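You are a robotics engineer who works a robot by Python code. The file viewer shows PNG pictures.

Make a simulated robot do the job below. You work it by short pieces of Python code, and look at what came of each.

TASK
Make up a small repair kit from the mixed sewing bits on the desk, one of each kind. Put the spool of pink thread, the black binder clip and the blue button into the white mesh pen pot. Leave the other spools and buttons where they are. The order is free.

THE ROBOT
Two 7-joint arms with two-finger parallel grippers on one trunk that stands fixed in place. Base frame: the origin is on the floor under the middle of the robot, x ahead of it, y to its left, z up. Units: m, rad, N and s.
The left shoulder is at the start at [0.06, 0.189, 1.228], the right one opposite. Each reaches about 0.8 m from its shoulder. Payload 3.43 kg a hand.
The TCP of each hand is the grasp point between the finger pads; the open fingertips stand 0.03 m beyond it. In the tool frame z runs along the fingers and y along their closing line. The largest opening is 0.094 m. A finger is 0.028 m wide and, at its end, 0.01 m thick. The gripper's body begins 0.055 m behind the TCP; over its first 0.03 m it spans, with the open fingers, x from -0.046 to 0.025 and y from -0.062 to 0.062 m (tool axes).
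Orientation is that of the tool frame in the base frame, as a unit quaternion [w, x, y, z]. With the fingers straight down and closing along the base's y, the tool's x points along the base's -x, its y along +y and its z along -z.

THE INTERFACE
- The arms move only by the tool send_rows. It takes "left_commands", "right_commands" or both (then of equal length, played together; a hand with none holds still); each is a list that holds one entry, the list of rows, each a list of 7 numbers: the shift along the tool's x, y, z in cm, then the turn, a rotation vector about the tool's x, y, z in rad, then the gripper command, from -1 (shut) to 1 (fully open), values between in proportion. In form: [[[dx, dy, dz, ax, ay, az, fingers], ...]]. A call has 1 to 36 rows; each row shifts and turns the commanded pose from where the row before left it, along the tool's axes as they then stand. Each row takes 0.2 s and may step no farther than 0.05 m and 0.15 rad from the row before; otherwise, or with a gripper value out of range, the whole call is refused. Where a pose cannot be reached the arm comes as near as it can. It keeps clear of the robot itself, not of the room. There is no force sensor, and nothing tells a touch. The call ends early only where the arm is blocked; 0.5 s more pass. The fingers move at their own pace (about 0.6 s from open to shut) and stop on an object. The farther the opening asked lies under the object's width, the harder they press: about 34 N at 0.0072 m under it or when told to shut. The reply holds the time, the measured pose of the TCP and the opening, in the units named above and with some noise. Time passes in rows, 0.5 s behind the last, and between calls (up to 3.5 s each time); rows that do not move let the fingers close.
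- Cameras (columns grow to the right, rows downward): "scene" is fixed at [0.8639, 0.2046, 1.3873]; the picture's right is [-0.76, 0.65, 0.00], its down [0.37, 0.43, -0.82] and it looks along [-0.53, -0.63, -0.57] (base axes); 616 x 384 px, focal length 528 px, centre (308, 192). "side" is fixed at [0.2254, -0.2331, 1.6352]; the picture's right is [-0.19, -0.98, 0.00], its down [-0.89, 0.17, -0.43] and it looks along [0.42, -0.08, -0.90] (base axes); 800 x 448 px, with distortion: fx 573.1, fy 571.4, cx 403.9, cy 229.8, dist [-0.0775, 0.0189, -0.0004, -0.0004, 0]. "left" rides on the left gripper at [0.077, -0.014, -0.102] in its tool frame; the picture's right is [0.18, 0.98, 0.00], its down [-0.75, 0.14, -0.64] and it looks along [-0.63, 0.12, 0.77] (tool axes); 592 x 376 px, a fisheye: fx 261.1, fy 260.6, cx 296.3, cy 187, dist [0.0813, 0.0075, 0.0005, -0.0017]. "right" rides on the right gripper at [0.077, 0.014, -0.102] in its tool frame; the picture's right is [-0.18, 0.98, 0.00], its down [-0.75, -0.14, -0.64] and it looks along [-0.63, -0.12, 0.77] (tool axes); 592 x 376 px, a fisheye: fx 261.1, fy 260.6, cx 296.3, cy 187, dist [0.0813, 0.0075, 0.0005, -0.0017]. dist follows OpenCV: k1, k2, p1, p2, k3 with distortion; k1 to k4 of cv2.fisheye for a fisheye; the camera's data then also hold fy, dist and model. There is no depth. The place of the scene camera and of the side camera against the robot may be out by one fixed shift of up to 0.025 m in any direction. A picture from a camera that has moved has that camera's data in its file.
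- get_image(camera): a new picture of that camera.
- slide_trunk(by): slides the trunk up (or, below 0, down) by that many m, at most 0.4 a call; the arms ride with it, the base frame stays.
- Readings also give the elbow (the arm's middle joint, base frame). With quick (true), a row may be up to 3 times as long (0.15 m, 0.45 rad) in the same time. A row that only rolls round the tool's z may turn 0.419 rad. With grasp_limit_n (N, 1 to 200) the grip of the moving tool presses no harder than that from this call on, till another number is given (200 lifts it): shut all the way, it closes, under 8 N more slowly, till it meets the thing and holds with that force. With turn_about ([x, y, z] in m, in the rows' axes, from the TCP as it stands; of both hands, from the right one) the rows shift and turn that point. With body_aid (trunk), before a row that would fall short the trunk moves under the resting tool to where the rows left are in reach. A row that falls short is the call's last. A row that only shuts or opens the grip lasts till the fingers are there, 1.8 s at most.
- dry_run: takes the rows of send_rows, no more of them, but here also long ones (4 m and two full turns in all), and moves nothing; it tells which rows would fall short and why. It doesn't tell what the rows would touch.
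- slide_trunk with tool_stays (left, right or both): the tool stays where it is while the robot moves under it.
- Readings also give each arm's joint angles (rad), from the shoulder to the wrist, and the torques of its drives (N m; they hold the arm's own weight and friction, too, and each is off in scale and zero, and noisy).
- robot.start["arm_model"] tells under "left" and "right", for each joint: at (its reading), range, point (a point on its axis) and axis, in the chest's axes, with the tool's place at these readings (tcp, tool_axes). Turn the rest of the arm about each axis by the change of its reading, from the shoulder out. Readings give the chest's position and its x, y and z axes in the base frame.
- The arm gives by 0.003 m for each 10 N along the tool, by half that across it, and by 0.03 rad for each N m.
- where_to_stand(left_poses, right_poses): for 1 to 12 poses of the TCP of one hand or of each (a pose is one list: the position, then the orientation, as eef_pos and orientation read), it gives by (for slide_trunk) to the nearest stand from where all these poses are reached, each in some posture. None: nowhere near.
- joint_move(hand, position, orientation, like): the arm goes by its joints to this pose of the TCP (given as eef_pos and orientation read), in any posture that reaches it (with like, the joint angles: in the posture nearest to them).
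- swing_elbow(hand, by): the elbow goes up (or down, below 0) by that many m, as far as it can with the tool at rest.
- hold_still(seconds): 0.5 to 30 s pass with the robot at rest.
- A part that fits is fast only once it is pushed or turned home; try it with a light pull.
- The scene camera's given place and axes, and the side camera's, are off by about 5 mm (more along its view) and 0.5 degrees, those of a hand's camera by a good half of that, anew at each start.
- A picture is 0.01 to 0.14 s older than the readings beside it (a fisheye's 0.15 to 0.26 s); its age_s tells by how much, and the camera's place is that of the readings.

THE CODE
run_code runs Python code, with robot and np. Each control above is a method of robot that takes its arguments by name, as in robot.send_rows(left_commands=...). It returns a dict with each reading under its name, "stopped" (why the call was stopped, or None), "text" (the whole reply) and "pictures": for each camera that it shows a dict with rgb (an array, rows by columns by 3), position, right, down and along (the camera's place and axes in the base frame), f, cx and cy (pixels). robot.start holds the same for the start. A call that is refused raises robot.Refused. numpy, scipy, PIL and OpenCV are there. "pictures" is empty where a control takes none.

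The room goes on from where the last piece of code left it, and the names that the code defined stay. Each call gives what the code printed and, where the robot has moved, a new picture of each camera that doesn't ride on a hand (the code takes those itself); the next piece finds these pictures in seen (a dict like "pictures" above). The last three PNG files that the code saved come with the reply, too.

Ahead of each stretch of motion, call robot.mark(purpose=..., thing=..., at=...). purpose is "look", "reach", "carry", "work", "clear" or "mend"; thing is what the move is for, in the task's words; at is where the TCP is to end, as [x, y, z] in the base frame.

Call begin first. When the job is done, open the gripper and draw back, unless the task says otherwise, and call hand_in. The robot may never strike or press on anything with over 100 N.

Request:
begin()

```text
The code runs in /workdir/runs/start0.
time_s: 0.0
left_eef_pos: [0.4129, -0.0321, 1.1042]
left_orientation: [-0.001, 0.0, 1.0, 0.001]
left_finger_gap: 0.094
left_joint angles: [-0.557, 0.487, 0.152, 1.709, 0.0, 0.792, 0.557]
left_joint torques: [0.09, -12.93, -7.95, -4.06, 0.08, -0.05, 0.08]
left_elbow: [0.2273, 0.0854, 1.4735]
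right_eef_pos: [0.3166, -0.4544, 1.0932]
right_orientation: [-0.001, 0.0, 1.0, 0.0]
right_finger_gap: 0.094
right_joint angles: [0.803, 0.333, 0.274, 1.861, 0.0, 0.674, -0.803]
right_joint torques: [-0.11, -10.14, -8.56, -3.52, -0.03, 0.03, -0.03]
right_elbow: [0.1797, -0.313, 1.486]
trunk travel left (down, up): [-0.8, 0.19]
chest position: [0.0016, -0.0015, 1.2279]
chest axes: [[1.0, -0.0002, -0.0013], [0.0002, 1.0, 0.0014], [0.0013, -0.0014, 1.0]]
at 0 s; pictures: scene, side
```

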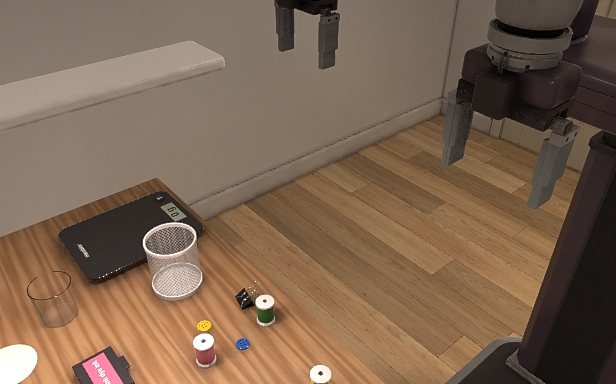

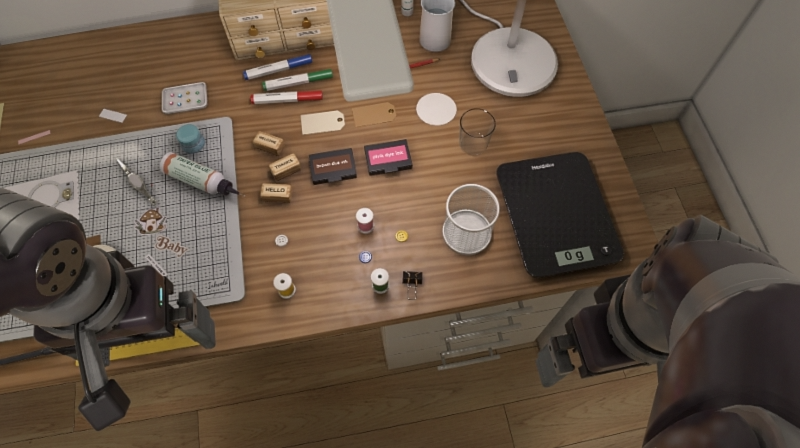

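```python
from PIL import Image
import cv2, json
print(robot.start.keys())
P=robot.start['pictures']
for k,v in P.items():
    print(k,{a:(b if a!='rgb' else b.shape) for a,b in v.items()})
print(robot.start['arm_model'])
def crop(im,box,s,fn):
    i=Image.fromarray(im).crop(box); i=i.resize((i.width*s,i.height*s),Image.BICUBIC); i.save(fn)
crop(P['side']['rgb'],(250,160,530,320),4,'a.png')
crop(P['scene']['rgb'],(120,200,360,384),5,'b.png')
r=robot.get_image(camera='right')
print(r.keys(), r['text'])
Image.fromarray(r['pictures']['right']['rgb']).save('c.png')
```

```text
dict_keys(['stopped', 'text', 'time_s', 'left_eef_pos', 'left_orientation', 'left_finger_gap', 'left_joint angles', 'left_joint torques', 'left_elbow', 'right_eef_pos', 'right_orientation', 'right_finger_gap', 'right_joint angles', 'right_joint torques', 'right_elbow', 'trunk travel left (down, up)', 'chest position', 'chest axes', 'pictures', 'arm_model'])
scene {'position': array([0.8639, 0.2046, 1.3873]), 'right': array([-0.7633,  0.6461,  0.    ]), 'down': array([ 0.3665,  0.4329, -0.8236]), 'along': array([-0.5321, -0.6286, -0.5672]), 'f': 527.5, 'cx': 308.0, 'cy': 192.0, 'age_s': 0.097, 'rgb': (384, 616, 3)}
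right {'position': array([ 0.2388, -0.4404,  1.1938]), 'right': array([1.824e-01, 9.832e-01, 3.000e-04]), 'down': array([ 0.7554, -0.1404,  0.6399]), 'along': array([ 0.6293, -0.1165, -0.7684]), 'f': 261.1, 'cx': 296.3, 'cy': 187.0, 'fy': 260.6, 'dist': array([ 0.0813,  0.0075,  0.0005, -0.0017]), 'model': 'fisheye', 'age_s': 0.211, 'rgb': (376, 592, 3)}
left {'position': array([ 0.3354, -0.0462,  1.205 ]), 'right': array([-0.1836,  0.983 ,  0.0012]), 'down': array([0.7547, 0.1402, 0.6409]), 'along': array([ 0.6299,  0.1186, -0.7676]), 'f': 261.1, 'cx': 296.3, 'cy': 187.0, 'fy': 260.6, 'dist': array([ 0.0813,  0.0075,  0.0005, -0.0017]), 'model': 'fisheye', 'age_s': 0.223, 'rgb': (376, 592, 3)}
side {'position': array([ 0.2254, -0.2331,  1.6352]), 'right': array([-0.191 , -0.9816,  0.    ]), 'down': array([-0.8854,  0.1722, -0.4318]), 'along': array([ 0.4239, -0.0825, -0.902 ]), 'f': 573.1, 'cx': 403.9, 'cy': 229.8, 'fy': 571.4, 'dist': array([-0.0775,  0.0189, -0.0004, -0.0004,  0.    ]), 'model': 'radial', 'age_s': 0.086, 'rgb': (448, 800, 3)}
{'left': {'at': [-0.55746, 0.48782, 0.15149, 1.70885, 0.00017, 0.79308, 0.55693], 'range': [[-2.25147, 2.25147], [-0.31416, 2.70526], [-0.45379, 1.65806], [0.03491, 2.56563], [-2.86234, 2.86234], [-2.00713, 0.95993], [-3.00197, 3.00197]], 'point': [[0.0586, 0.1904, -0.0998], [0.0584, 0.1905, 0.0002], [0.1214, 0.1514, 0.1406], [0.2253, 0.0867, 0.2475], [0.2983, 0.0411, 0.2117], [0.4097, -0.0284, 0.083], [0.4098, -0.0285, 0.013]], 'axis': [[-0.0013, 0.0014, 1.0], [0.529, 0.8486, -0.0005], [0.529, 0.8486, -0.0005], [0.529, 0.8486, -0.0005], [-0.6058, 0.3781, 0.7], [0.5289, 0.8487, -0.0006], [-0.0016, 0.0017, 1.0]], 'slides': [False, False, False, False, False, False, False], 'tcp': [0.4101, -0.0288, -0.122], 'tool_axes': [[-1.0, 0.0003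, -0.0016], [0.0003, 1.0, -0.0017], [0.0016, -0.0017, -1.0]]}, 'right': {'at': [0.80355, 0.33336, 0.27367, 1.8607, -0.0007, 0.67335, -0.80285], 'range': [[-2.25147, 2.25147], [-0.31416, 2.70526], [-0.45379, 1.65806], [0.03491, 2.56563], [-2.86234, 2.86234], [-2.00713, 0.95993], [-3.00197, 3.00197]], 'point': [[0.0586, -0.1873, -0.0993], [0.0584, -0.1871, 0.0007], [0.0943, -0.2243, 0.1509], [0.1768, -0.3099, 0.2617], [0.2332, -0.3683, 0.2158], [0.313, -0.4511, 0.0723], [0.3131, -0.4513, 0.0023]], 'axis': [[0.0013, -0.0014, -1.0], [0.7199, 0.6941, 0.0], [0.7199, 0.6941, 0.0], [0.7199, 0.6941, 0.0], [0.4341, -0.4502, -0.7803], [0.7195, 0.6945, -0.0005], [0.0013, -0.002, -1.0]], 'slides': [False, False, False, False, False, False, False], 'tcp': [0.3133, -0.4516, -0.1327], 'tool_axes': [[-1.0, 0.0003, -0.0013], [0.0003, 1.0, -0.002], [0.0013, -0.002, -1.0]]}}
dict_keys(['stopped', 'text', 'taken', 'pictures']) taken
at 0 s; pictures: a.png, b.png, c.png
```

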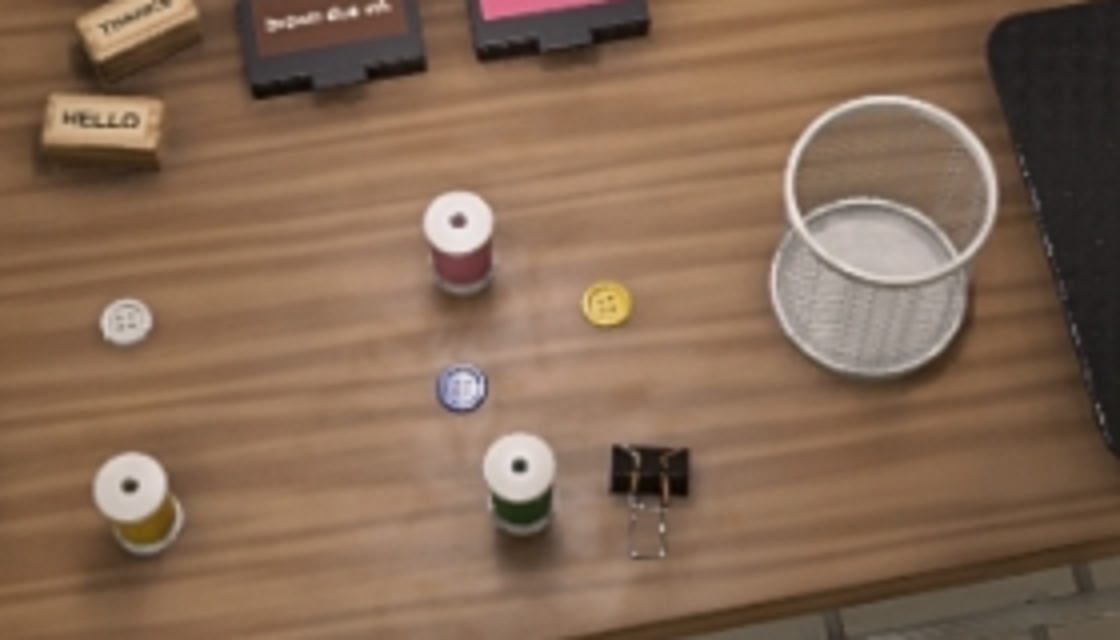

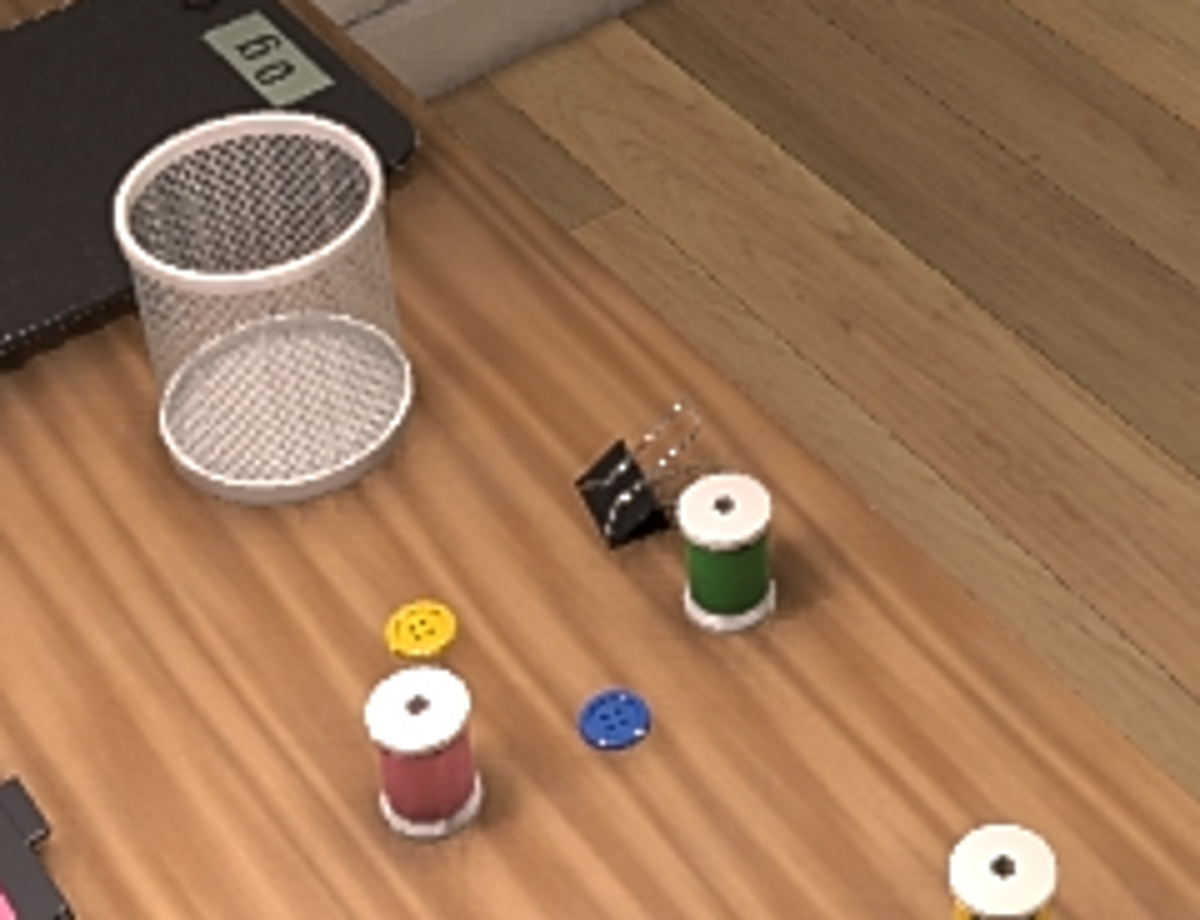

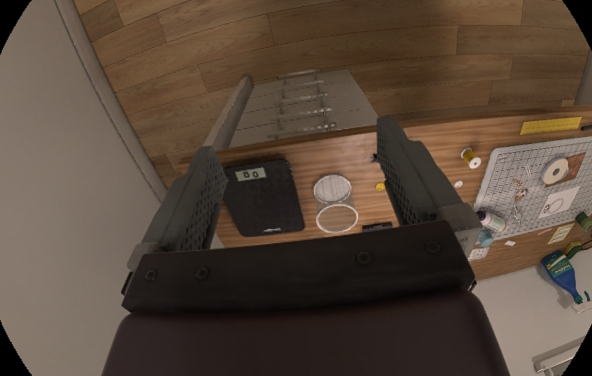

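```python
def ray(c,u,v):
    fx=c['f']; fy=c.get('fy',fx)
    K=np.array([[fx,0,c['cx']],[0,fy,c['cy']],[0,0,1.]])
    p=np.array([[[u,v]]],float)
    m=c.get('model')
    if m=='fisheye': x,y=cv2.fisheye.undistortPoints(p,K,np.array(c['dist'],float))[0,0]
    elif m=='radial': x,y=cv2.undistortPoints(p,K,np.array(c['dist'],float))[0,0]
    else: x,y=(u-c['cx'])/fx,(v-c['cy'])/fy
    d=np.array(c['right'])*x+np.array(c['down'])*y+np.array(c['along'])
    return np.array(c['position']),d/np.linalg.norm(d)
def proj(c,X):
    X=np.atleast_2d(X)-np.array(c['position'])
    Xc=np.stack([X@c['right'],X@c['down'],X@c['along']],1)
    fx=c['f']; fy=c.get('fy',fx)
    K=np.array([[fx,0,c['cx']],[0,fy,c['cy']],[0,0,1.]])
    m=c.get('model')
    if m=='fisheye': return cv2.fisheye.projectPoints(Xc[:,None],np.zeros(3),np.zeros(3),K,np.array(c['dist'],float))[0][:,0]
    return cv2.projectPoints(Xc[:,None],np.zeros(3),np.zeros(3),K,np.array(c.get('dist',np.zeros(5)),float))[0][:,0]
def tri(rs):
    A=np.zeros((3,3));b=np.zeros(3)
    for o,d in rs:
        M=np.eye(3)-np.outer(d,d);A+=M;b+=M@o
    X=np.linalg.solve(A,b)
    return X,[round(float(np.linalg.norm(np.cross(X-o,d))),4) for o,d in rs]
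def onz(c,u,v,z):
    o,d=ray(c,u,v); return o+d*(z-o[2])/d[2]
sd=lambda x,y:(250+(x+.5)/4-.5,160+(y+.5)/4-.5)
sc=lambda x,y:(120+(x+.5)/5-.5,200+(y+.5)/5-.5)
pts={'pinktop':(sd(458,221),sc(417,706)),'greentop':(sd(519,466),sc(723,505)),'yeltop':(sd(130,486),sc(1003,866)),
'bluebtn':(sd(461,388),sc(614,718)),'yelbtn':(sd(606,303),sc(421,628)),'potrim':(sd(891,190),sc(250,199)),'potbot':(sd(870,285),sc(286,402)),
'clipA':(sd(613,446),sc(613,547)),'clipB':(sd(688,448),sc(577,484))}
for k,(a,b) in pts.items():
    print(k,*tri([ray(P['side'],*a),ray(P['scene'],*b)]))
rl=robot.get_image(camera='left')['pictures']['left']; rr=r['pictures']['right']
crop(rl['rgb'],(0,0,592,376),2,'a.png')
crop(rr['rgb'],(280,120,500,260),5,'b.png')
```

```text
pinktop [ 0.65923359 -0.25426052  0.80349586] [0.005, 0.005]
greentop [ 0.54932295 -0.26069563  0.80290981] [0.0055, 0.0055]
yeltop [ 0.56922984 -0.11109646  0.80276399] [0.0052, 0.0052]
bluebtn [ 0.60315523 -0.24432444  0.76358623] [0.0056, 0.0056]
yelbtn [ 0.62932782 -0.30994967  0.76459643] [0.0052, 0.0052]
potrim [ 0.61399292 -0.41899036  0.8556569 ] [0.005, 0.005]
potbot [ 0.61464398 -0.41983896  0.76837471] [0.005, 0.005]
clipA [ 0.56559474 -0.30065834  0.76343219] [0.0051, 0.0051]
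clipB [ 0.55902406 -0.33059725  0.76337999] [0.0052, 0.0052]
at 0 s; pictures: a.png, b.png
```

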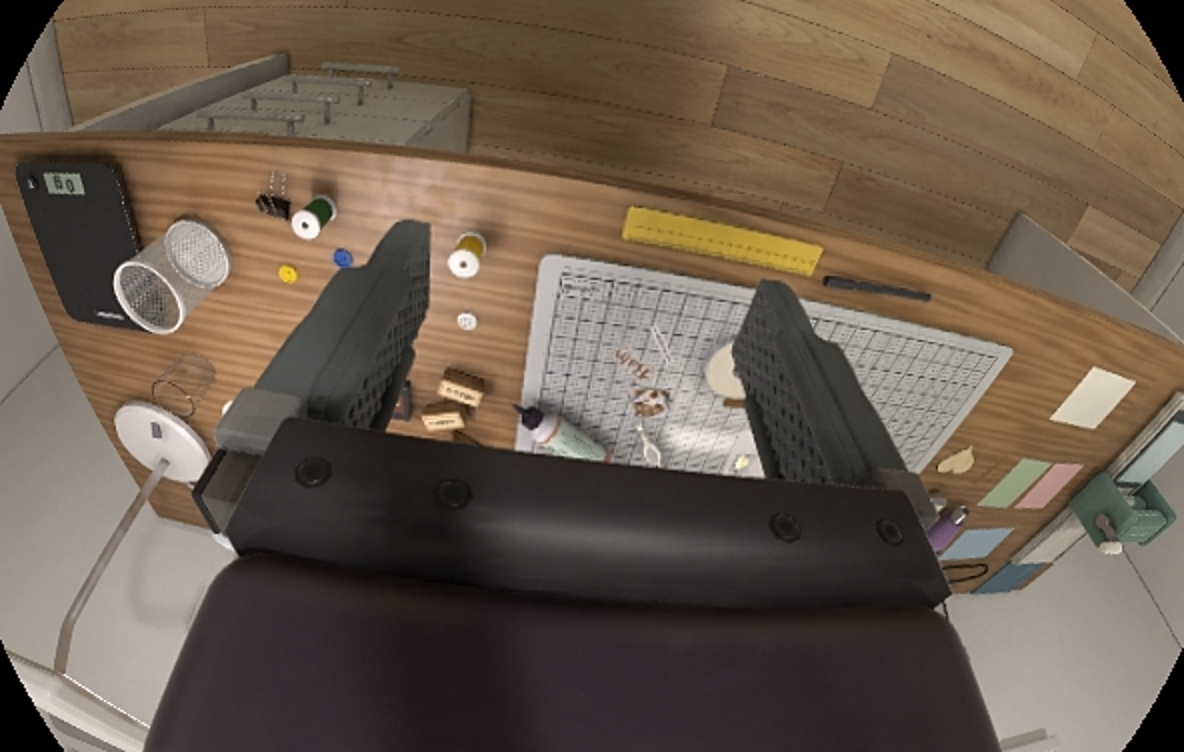

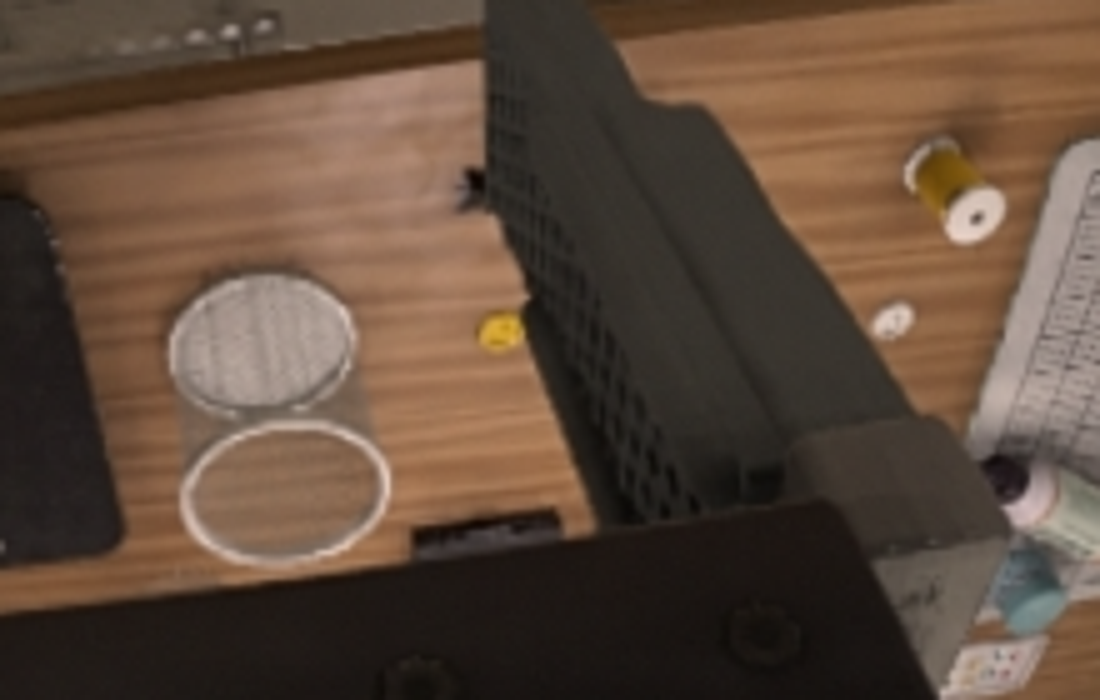

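```python
lf=lambda x,y:((x+.5)/2-.5,(y+.5)/2-.5)
rt=lambda x,y:(280+(x+.5)/5-.5,120+(y+.5)/5-.5)
obs={'pinktop':{'side':sd(458,221),'scene':sc(417,706)},
'greentop':{'side':sd(519,466),'scene':sc(723,505),'left':lf(306,224)},
'yeltop':{'side':sd(130,486),'scene':sc(1003,866),'left':lf(464,263),'right':rt(976,216)},
'bluebtn':{'side':sd(461,388),'scene':sc(614,718),'left':lf(343,258)},
'yelbtn':{'side':sd(606,303),'scene':sc(421,628),'left':lf(288,273),'right':rt(502,331)},
'whbtn':{'side':sd(126,322),'left':lf(466,321),'right':rt(893,321)},
'potrim':{'side':sd(891,190),'scene':sc(250,199),'left':lf(149,296),'right':rt(286,492)},
}
cams={'side':P['side'],'scene':P['scene'],'left':rl,'right':rr}
for k,o in obs.items():
    if 'left' in o and 'right' in o: print(k,'hands',*tri([ray(cams[c],*o[c]) for c in('left','right')]))
from scipy.optimize import least_squares
from scipy.spatial.transform import Rotation as R
def adj(c,p):
    c=dict(c); Rm=R.from_rotvec(p[3:6]).as_matrix()
    c['position']=np.array(c['position'])+p[:3]
    for a in('right','down','along'): c[a]=Rm@np.array(c[a])
    return c
names=list(obs); cn=list(cams)
def res(x):
    out=[]
    sh=x[:3]
    cs={}
    for i,c in enumerate(cn):
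        p=x[3+6*i:9+6*i].copy()
        s=1 if c in('side','scene') else .55
        out+=list(p[:3]/(.005*s))+list(p[3:]/(.007*s))
        if s==1:p[:3]+=sh
        cs[c]=adj(cams[c],p)
    out+=list(sh/.012)
    X=x[27:].reshape(-1,3)
    for j,k in enumerate(names):
        for c,uv in obs[k].items(): out+=list((proj(cs[c],X[j])[0]-uv)/.5)
    return np.array(out)
x0=np.r_[np.zeros(27),np.concatenate([tri([ray(cams[c],*uv) for c,uv in obs[k].items()])[0] for k in names])]
s=least_squares(res,x0)
print(s.cost,s.x[:27].round(4))
for k,X in zip(names,s.x[27:].reshape(-1,3)):print(k,X.round(4))
def fit(i):
    p=s.x[3+6*i:9+6*i].copy()
    if i<2:p[:3]+=s.x[:3]
    return adj(cams[cn[i]],p)
Cs,Cc=fit(0),fit(1)
print('lamp', tri([ray(Cs,412,90),ray(Cc,224,62)]), tri([ray(Cs,347,97),ray(Cc,224,62)]),tri([ray(Cs,412,90),ray(Cc,192,42)]))
crop(P['side']['rgb'],(390,255,440,310),16,'a.png')
crop(P['scene']['rgb'],(225,272,285,330),16,'b.png')
crop(rl['rgb'],(115,75,185,145),12,'c.png')
```

```text
yeltop hands [ 0.57053706 -0.12072239  0.79005885] [0.0018, 0.0018]
yelbtn hands [ 0.63074    -0.32102744  0.75079787] [0.0015, 0.0015]
whbtn hands [ 0.66004962 -0.12220283  0.75252534] [0.0011, 0.0011]
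potrim hands [ 0.61520757 -0.42964946  0.84371502] [0.0018, 0.0018]
2.2510545071480816 [ 0.0024 -0.0062 -0.0087  0.0012 -0.0024 -0.001  -0.0059 -0.0006 -0.0011
 -0.0008  0.0013 -0.0005  0.0025  0.0003 -0.0021  0.0008  0.0003  0.0011
 -0.0004 -0.0006  0.0005 -0.0009  0.0001 -0.0007  0.0004  0.0005  0.0003]
pinktop [ 0.6613 -0.2648  0.79  ]
greentop [ 0.5509 -0.2708  0.7897]
yeltop [ 0.5711 -0.1204  0.7893]
bluebtn [ 0.6051 -0.2546  0.75  ]
yelbtn [ 0.6311 -0.3208  0.7508]
whbtn [ 0.6603 -0.1215  0.7524]
potrim [ 0.6156 -0.4297  0.8435]
lamp (array([ 0.57589825, -0.31127735,  1.1699858 ]), [0.0189, 0.0189]) (array([ 0.59117954, -0.25812896,  1.17833533]), [0.0009, 0.0009]) (array([ 0.58840885, -0.32342192,  1.18048047]), [0.0014, 0.0014])
at 0 s; pictures: a.png, b.png, c.png
```

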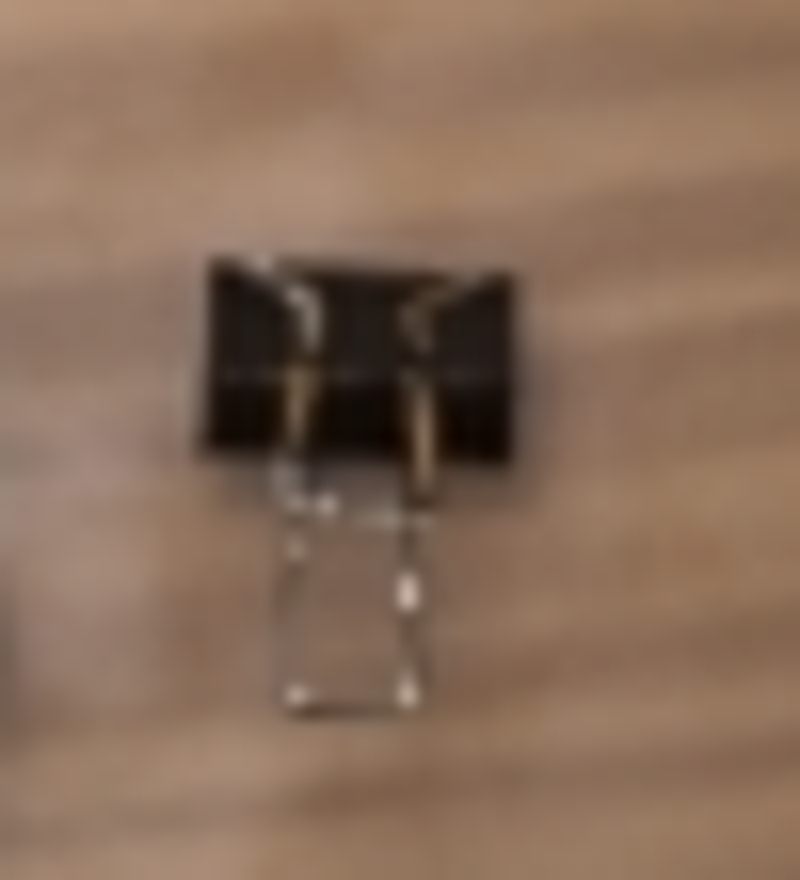

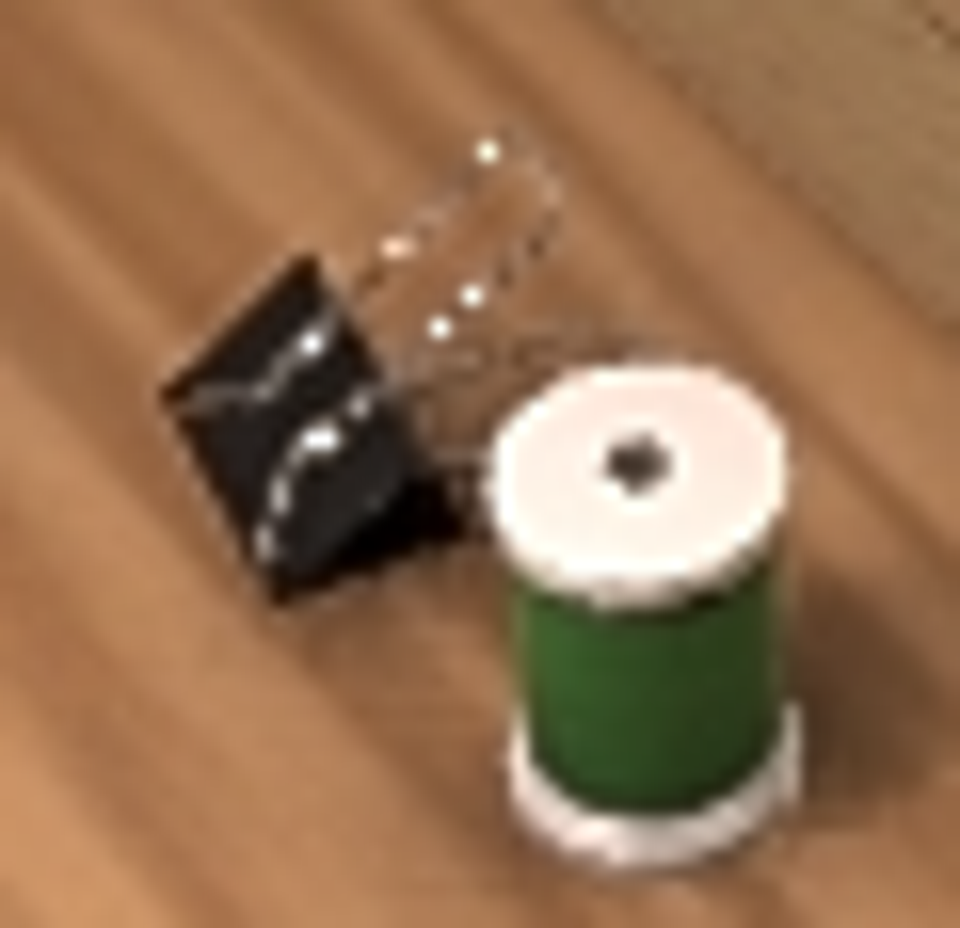

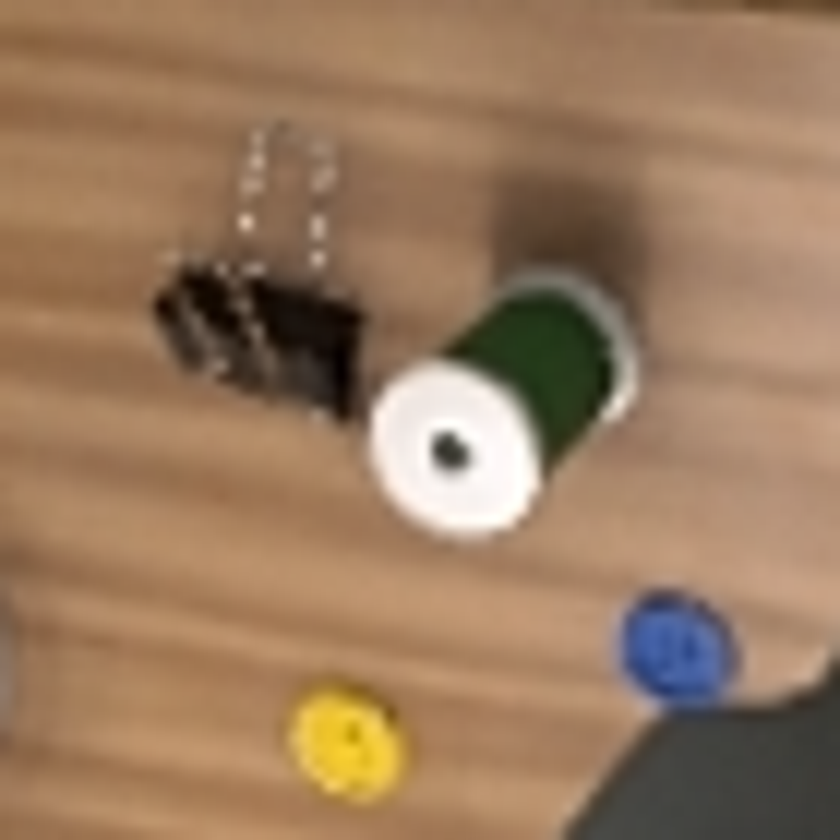

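```python
crop(P['scene']['rgb'],(430,50,600,220),6,'a.png')
crop(P['scene']['rgb'],(260,0,360,80),10,'b.png')
crop(P['side']['rgb'],(430,175,510,265),12,'c.png')
for uv in [(347,97),(412,90),(329,0),(393,0)]: print('lamp',onz(Cs,*uv,1.178).round(3))
print('lamp underside', [onz(Cc,*uv,z).round(3) for uv,z in [((224,68),1.17),((0,130),1.17)]])
# sizes
def dia(c,a,b,z): return np.linalg.norm(onz(c,*a,z)-onz(c,*b,z))
print('pot outer',dia(Cs,sd(784,190),sd(998,190),.8435),'inner',dia(Cs,sd(795,190),sd(987,190),.8435))
print('pot base',dia(Cs,sd(770,285),sd(969,285),.755))
print('spool',dia(Cs,sd(423,222),sd(494,222),.79),'thread',dia(Cs,sd(432,262),sd(492,262),.77))
print('btn',dia(Cs,sd(435,388),sd(488,388),.75),dia(Cc,sc(578,718),sc(651,718),.75))
s16=lambda x,y:(390+(x+.5)/16-.5,255+(y+.5)/16-.5)
c16=lambda x,y:(225+(x+.5)/16-.5,272+(y+.5)/16-.5)
for n,a,b in [('mouthL',(210,260),(277,603)),('mouthR',(516,275),(160,397)),('topL',(205,372),(425,465)),('topR',(514,385),(310,255)),('botL',(200,450),(470,535)),('handleL',(285,500),(555,195)),('handleR',(432,518),(500,135))]:
    print(n,*tri([ray(Cs,*s16(*a)),ray(Cc,*c16(*b))]))
print('lower handle end',onz(Cs,*s16(355,712),.749))
for uv in [(240,345),(400,318),(620,278)]: print('edge',onz(Cs,*uv,.748).round(3))
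```

```text
lamp [ 0.592 -0.259  1.178]
lamp [ 0.589 -0.323  1.178]
lamp [ 0.729 -0.259  1.178]
lamp [ 0.715 -0.328  1.178]
lamp underside [array([ 0.589, -0.261,  1.17 ]), array([ 0.808, -0.265,  1.17 ])]
pot outer 0.08302918437119869 inner 0.074490974450093
pot base 0.08415898671819211
spool 0.029074793283732442 thread 0.024944299531548114
btn 0.021969223221538926 0.021601754455512576
mouthL [ 0.56794756 -0.31094188  0.75010434] [0.0003, 0.0003]
mouthR [ 0.56079028 -0.34171236  0.7497102 ] [0.0001, 0.0001]
topL [ 0.55178253 -0.30726776  0.76145085] [0.0003, 0.0003]
topR [ 0.54430475 -0.33754512  0.76239349] [0.0001, 0.0001]
botL [ 0.5479254  -0.30607075  0.74985871] [0.0002, 0.0002]
handleL [ 0.53045306 -0.31158488  0.78118216] [0.0007, 0.0007]
handleR [ 0.52733725 -0.32569257  0.77698844] [0.0006, 0.0006]
lower handle end [ 0.51789288 -0.31622119  0.749     ]
edge [ 0.494 -0.038  0.748]
edge [ 0.491 -0.292  0.748]
edge [ 0.487 -0.662  0.748]
at 0 s; pictures: a.png, b.png, c.png
```

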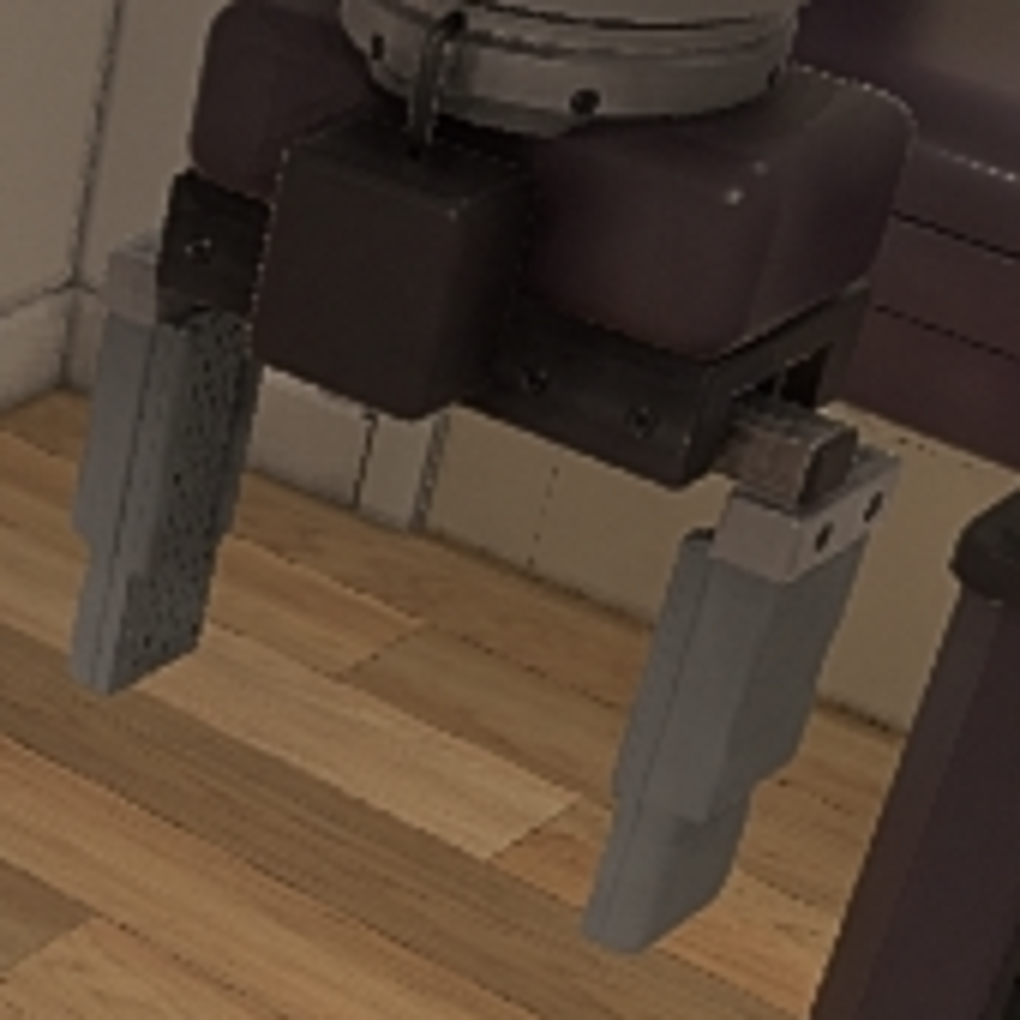

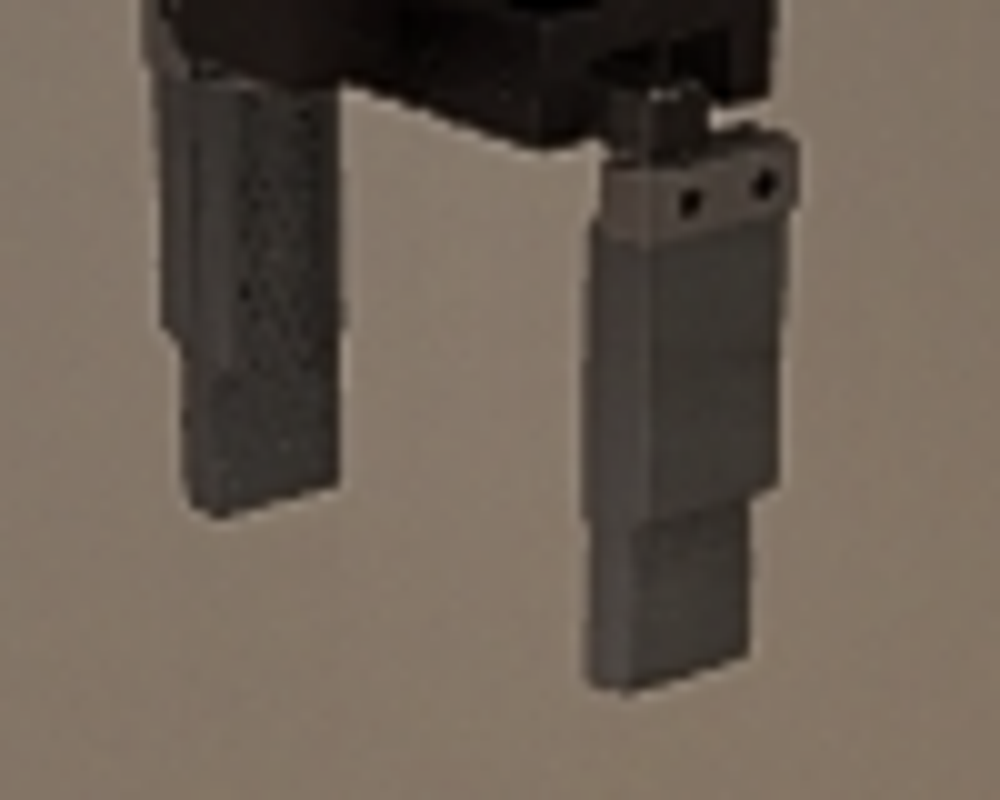

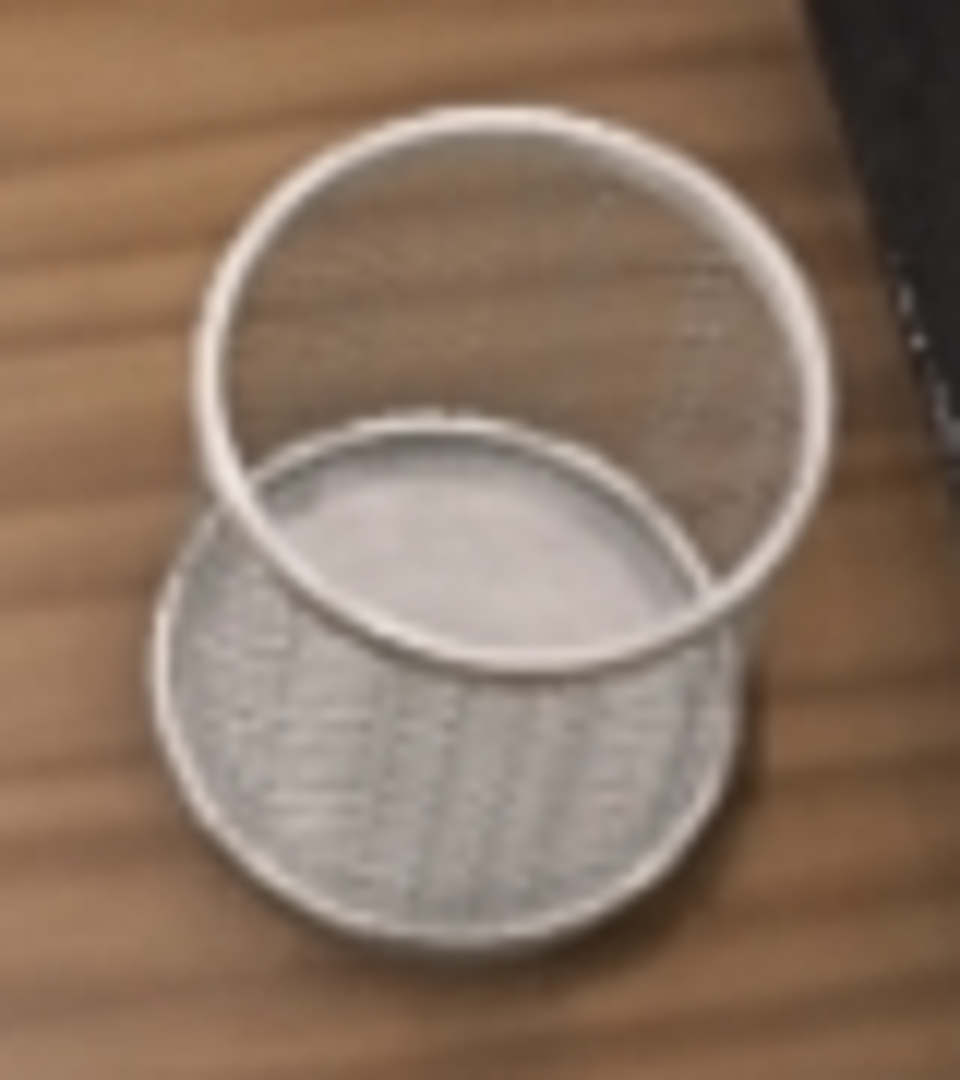

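```python
f6=lambda x,y:(430+(x+.5)/6-.5,50+(y+.5)/6-.5)
T=np.array(robot.start['left_eef_pos'])
def onpl(c,uv,ax,val):
    o,d=ray(c,*uv); return o+d*(val-o[ax])/d[ax]
for n,uv in [('tip in front',(585,925)),('up in front',(613,785)),('up in top',(682,540))]:
    print(n,(onpl(Cc,f6(*uv),1,T[1]+.047)-T).round(4))
for n,uv in [('L tip in front',(107,695)),('L tip in back',(196,647)),('L up in back',(231,528)),('L up in front',(135,560))]:
    print(n,(onpl(Cc,f6(*uv),1,T[1]-.047)-T).round(4))
for n,uv,y in [('tip out front',(640,952),.057),('tip out back',(725,885),.057),('up out front',(700,822),.062),('up out back',(795,757),.062),('mount f',(785,582),.062),('mount b',(893,510),.062)]:
    print(n,(onpl(Cc,f6(*uv),1,T[1]+y)-T).round(4))
# overlay
im=Image.fromarray(P['scene']['rgb']).crop((430,50,600,220)).resize((1020,1020),Image.BICUBIC)
im=np.array(im); im=np.clip(im*1.8,0,255).astype(np.uint8)
def box(lo,hi):
    c=np.array([[x,y,z] for x in(lo[0],hi[0]) for y in(lo[1],hi[1]) for z in(lo[2],hi[2])])
    e=[(i,j) for i in range(8) for j in range(i) if bin(i^j).count('1')==1]
    return c,e
for sg in(1,-1):
  for lo,hi in [((-.014,.047*sg,-.03),(.014,.057*sg,0)),((-.014,.047*sg,0),(.014,.062*sg,.055))]:
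    c,e=box(lo,hi); uv=(proj(Cc,c+T)-[430,50]+.5)*6-.5
    for i,j in e: cv2.line(im,tuple(uv[i].astype(int)),tuple(uv[j].astype(int)),(0,255,0),1)
Image.fromarray(im).save('a.png')
AM=robot.start['arm_model']['right']
def fk(q):
    pts=np.array(AM['point']+[AM['tcp']],float); ax=np.array(AM['axis'],float); Rt=np.array(AM['tool_axes'],float).T
    for i in range(7):
        Rm=R.from_rotvec(ax[i]/np.linalg.norm(ax[i])*(q[i]-AM['at'][i])).as_matrix()
        pts[i+1:]=(pts[i+1:]-pts[i])@Rm.T+pts[i]; ax[i+1:]=ax[i+1:]@Rm.T; Rt=Rm@Rt
    return pts,Rt
rng=np.array(AM['range'])
R0=np.diag([-1.,1,-1])
SH=np.array([.06,-.189])
def ori(yaw,tilt,az):
    # yaw of the hand about the vertical, then lean the fingers outward toward azimuth az
    return R.from_rotvec(np.radians(tilt)*np.array([np.sin(az),-np.cos(az),0])).as_matrix()@R.from_euler('z',yaw,degrees=True).as_matrix()@R0
def ik(p,Rm,cz,q0=None):
    pc=np.array(p)-[.0016,-.0015,cz]
    def f(q):
        pts,Rt=fk(q); return np.r_[pts[-1]-pc,.2*R.from_matrix(Rt@Rm.T).as_rotvec()]
    q0=np.array([.3,1.,.3,.8,0,.6,-.3]) if q0 is None else q0
    s=least_squares(f,q0,bounds=(rng[:,0]+.02,rng[:,1]-.02)); return s.x,np.linalg.norm(s.fun)
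az=lambda p:np.arctan2(p[1]-SH[1],p[0]-SH[0])
for cz in(1.228,1.18,1.15,1.12,1.09,1.06):
    out=[]
    for n,tip in [('btn',(.605,-.2546,.749)),('clip',(.556,-.324,.751)),('spool',(.661,-.265,.772)),('potin',(.620,-.432,.785)),('potup',(.612,-.428,.885))]:
        for t in range(0,40):
            Rm=ori(np.degrees(az(tip)),t,az(tip))
            if ik(np.array(tip)-.03*Rm[:,2],Rm,cz)[1]<2e-4:break
        out.append((n,t))
    print(cz,out)
```

```text
tip in front [ 0.0048  0.047  -0.0379]
up in front [ 0.0097  0.047  -0.0076]
up in top [0.0106 0.047  0.0378]
L tip in front [ 0.012  -0.047  -0.0341]
L tip in back [-0.0152 -0.047  -0.0343]
L up in back [-0.0192 -0.047  -0.0101]
L up in front [ 0.0108 -0.047  -0.006 ]
tip out front [ 0.0046  0.057  -0.038 ]
tip out back [-0.0219  0.057  -0.0365]
up out front [ 0.0098  0.062  -0.0071]
up out back [-0.0202  0.062  -0.0073]
mount f [0.006  0.062  0.0352]
mount b [-0.0271  0.062   0.036 ]
1.228 [('btn', 2), ('clip', 0), ('spool', 15), ('potin', 14), ('potup', 7)]
1.18 [('btn', 0), ('clip', 0), ('spool', 10), ('potin', 10), ('potup', 8)]
1.15 [('btn', 0), ('clip', 0), ('spool', 9), ('potin', 9), ('potup', 8)]
1.12 [('btn', 0), ('clip', 0), ('spool', 8), ('potin', 9), ('potup', 9)]
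1.09 [('btn', 0), ('clip', 0), ('spool', 8), ('potin', 9), ('potup', 11)]
1.06 [('btn', 0), ('clip', 0), ('spool', 8), ('potin', 9), ('potup', 12)]
at 0 s; pictures: a.png
```

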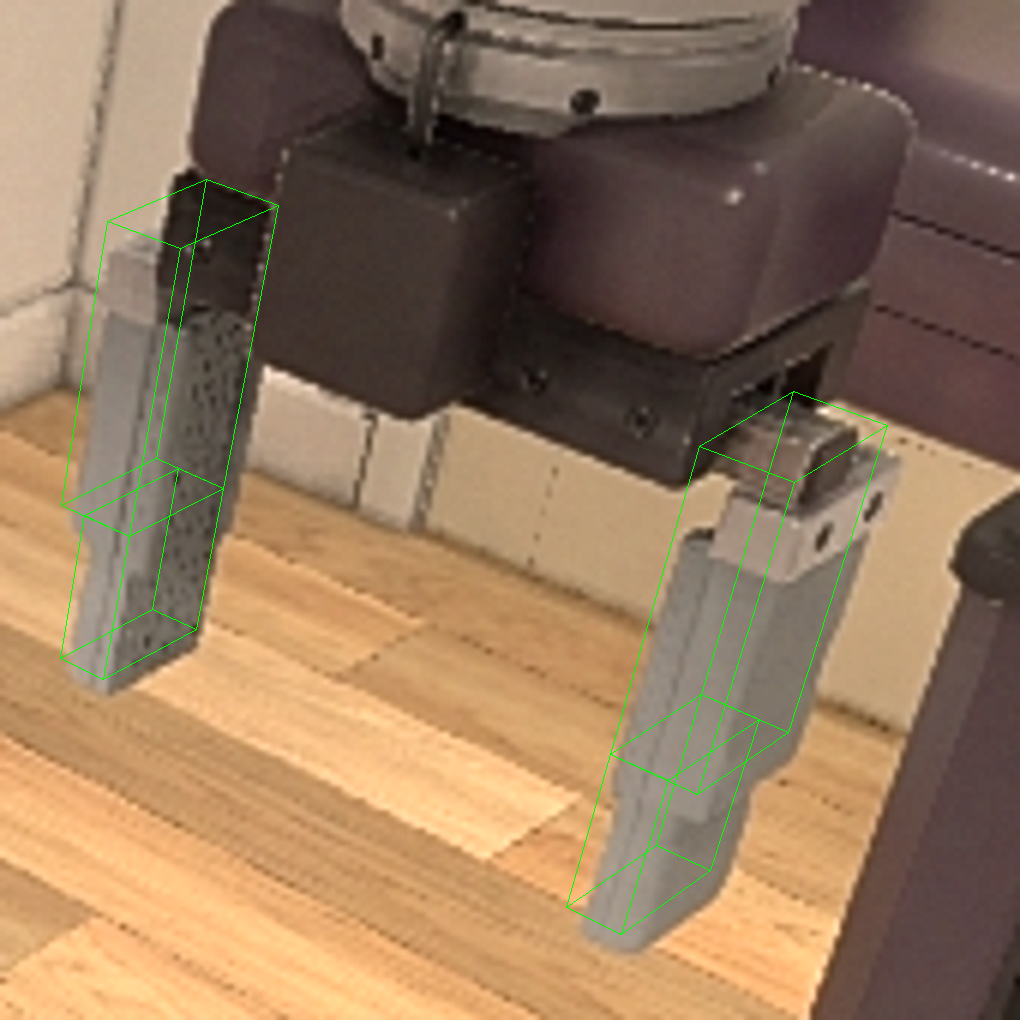

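```python
def crop2(im,box,s,gain=1):
    i=Image.fromarray(np.clip(im*float(gain),0,255).astype(np.uint8)).crop(box); return i.resize((i.width*s,i.height*s),Image.BICUBIC)
def hcat(ims,fn):
    W=sum(i.width for i in ims);H=max(i.height for i in ims);o=Image.new('RGB',(W,H));x=0
    for i in ims:o.paste(i,(x,0));x+=i.width
    o.save(fn)
hcat([crop2(rr['rgb'],(180,135,240,205),10,2),crop2(rr['rgb'],(365,105,425,175),10,2)],'a.png')
hcat([crop2(P['side']['rgb'],(165,280,225,355),10,1.8),crop2(P['side']['rgb'],(525,320,585,395),10,1.8)],'b.png')
crop(P['scene']['rgb'],(150,25,240,95),10,'c.png')
Tr=np.array(robot.start['right_eef_pos'])
for sg in(-1,1):
    for x in(-.0135,.0135):
        for y in (.047,.057):
            print(sg,x,y,((proj(rr,Tr+[x,sg*y,-.03])[0]-([180,135] if sg<0 else [305,105])+.5)*10).round(), ((proj(Cs,Tr+[x,sg*y,-.03])[0]-[465,320]+.5)*10).round(),((proj(Cs,T+[x,sg*y,-.03])[0]-[165,280]+.5)*10).round())
```

```text
-1 -0.0135 0.047 [344.  75.] [1775.  441.] [399. 681.]
-1 -0.0135 0.057 [193. 106.] [1867.  420.] [500. 663.]
-1 0.0135 0.047 [493. 431.] [1682.  182.] [385. 420.]
-1 0.0135 0.057 [352. 454.] [1773.  163.] [485. 403.]
1 -0.0135 0.047 [723. 104.] [882. 634.] [-553.  849.]
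1 -0.0135 0.057 [897.  82.] [784. 655.] [-654.  866.]
1 0.0135 0.047 [727. 508.] [803. 367.] [-549.  584.]
1 0.0135 0.057 [885. 487.] [707. 387.] [-648.  601.]
at 0 s; pictures: a.png, b.png, c.png
```

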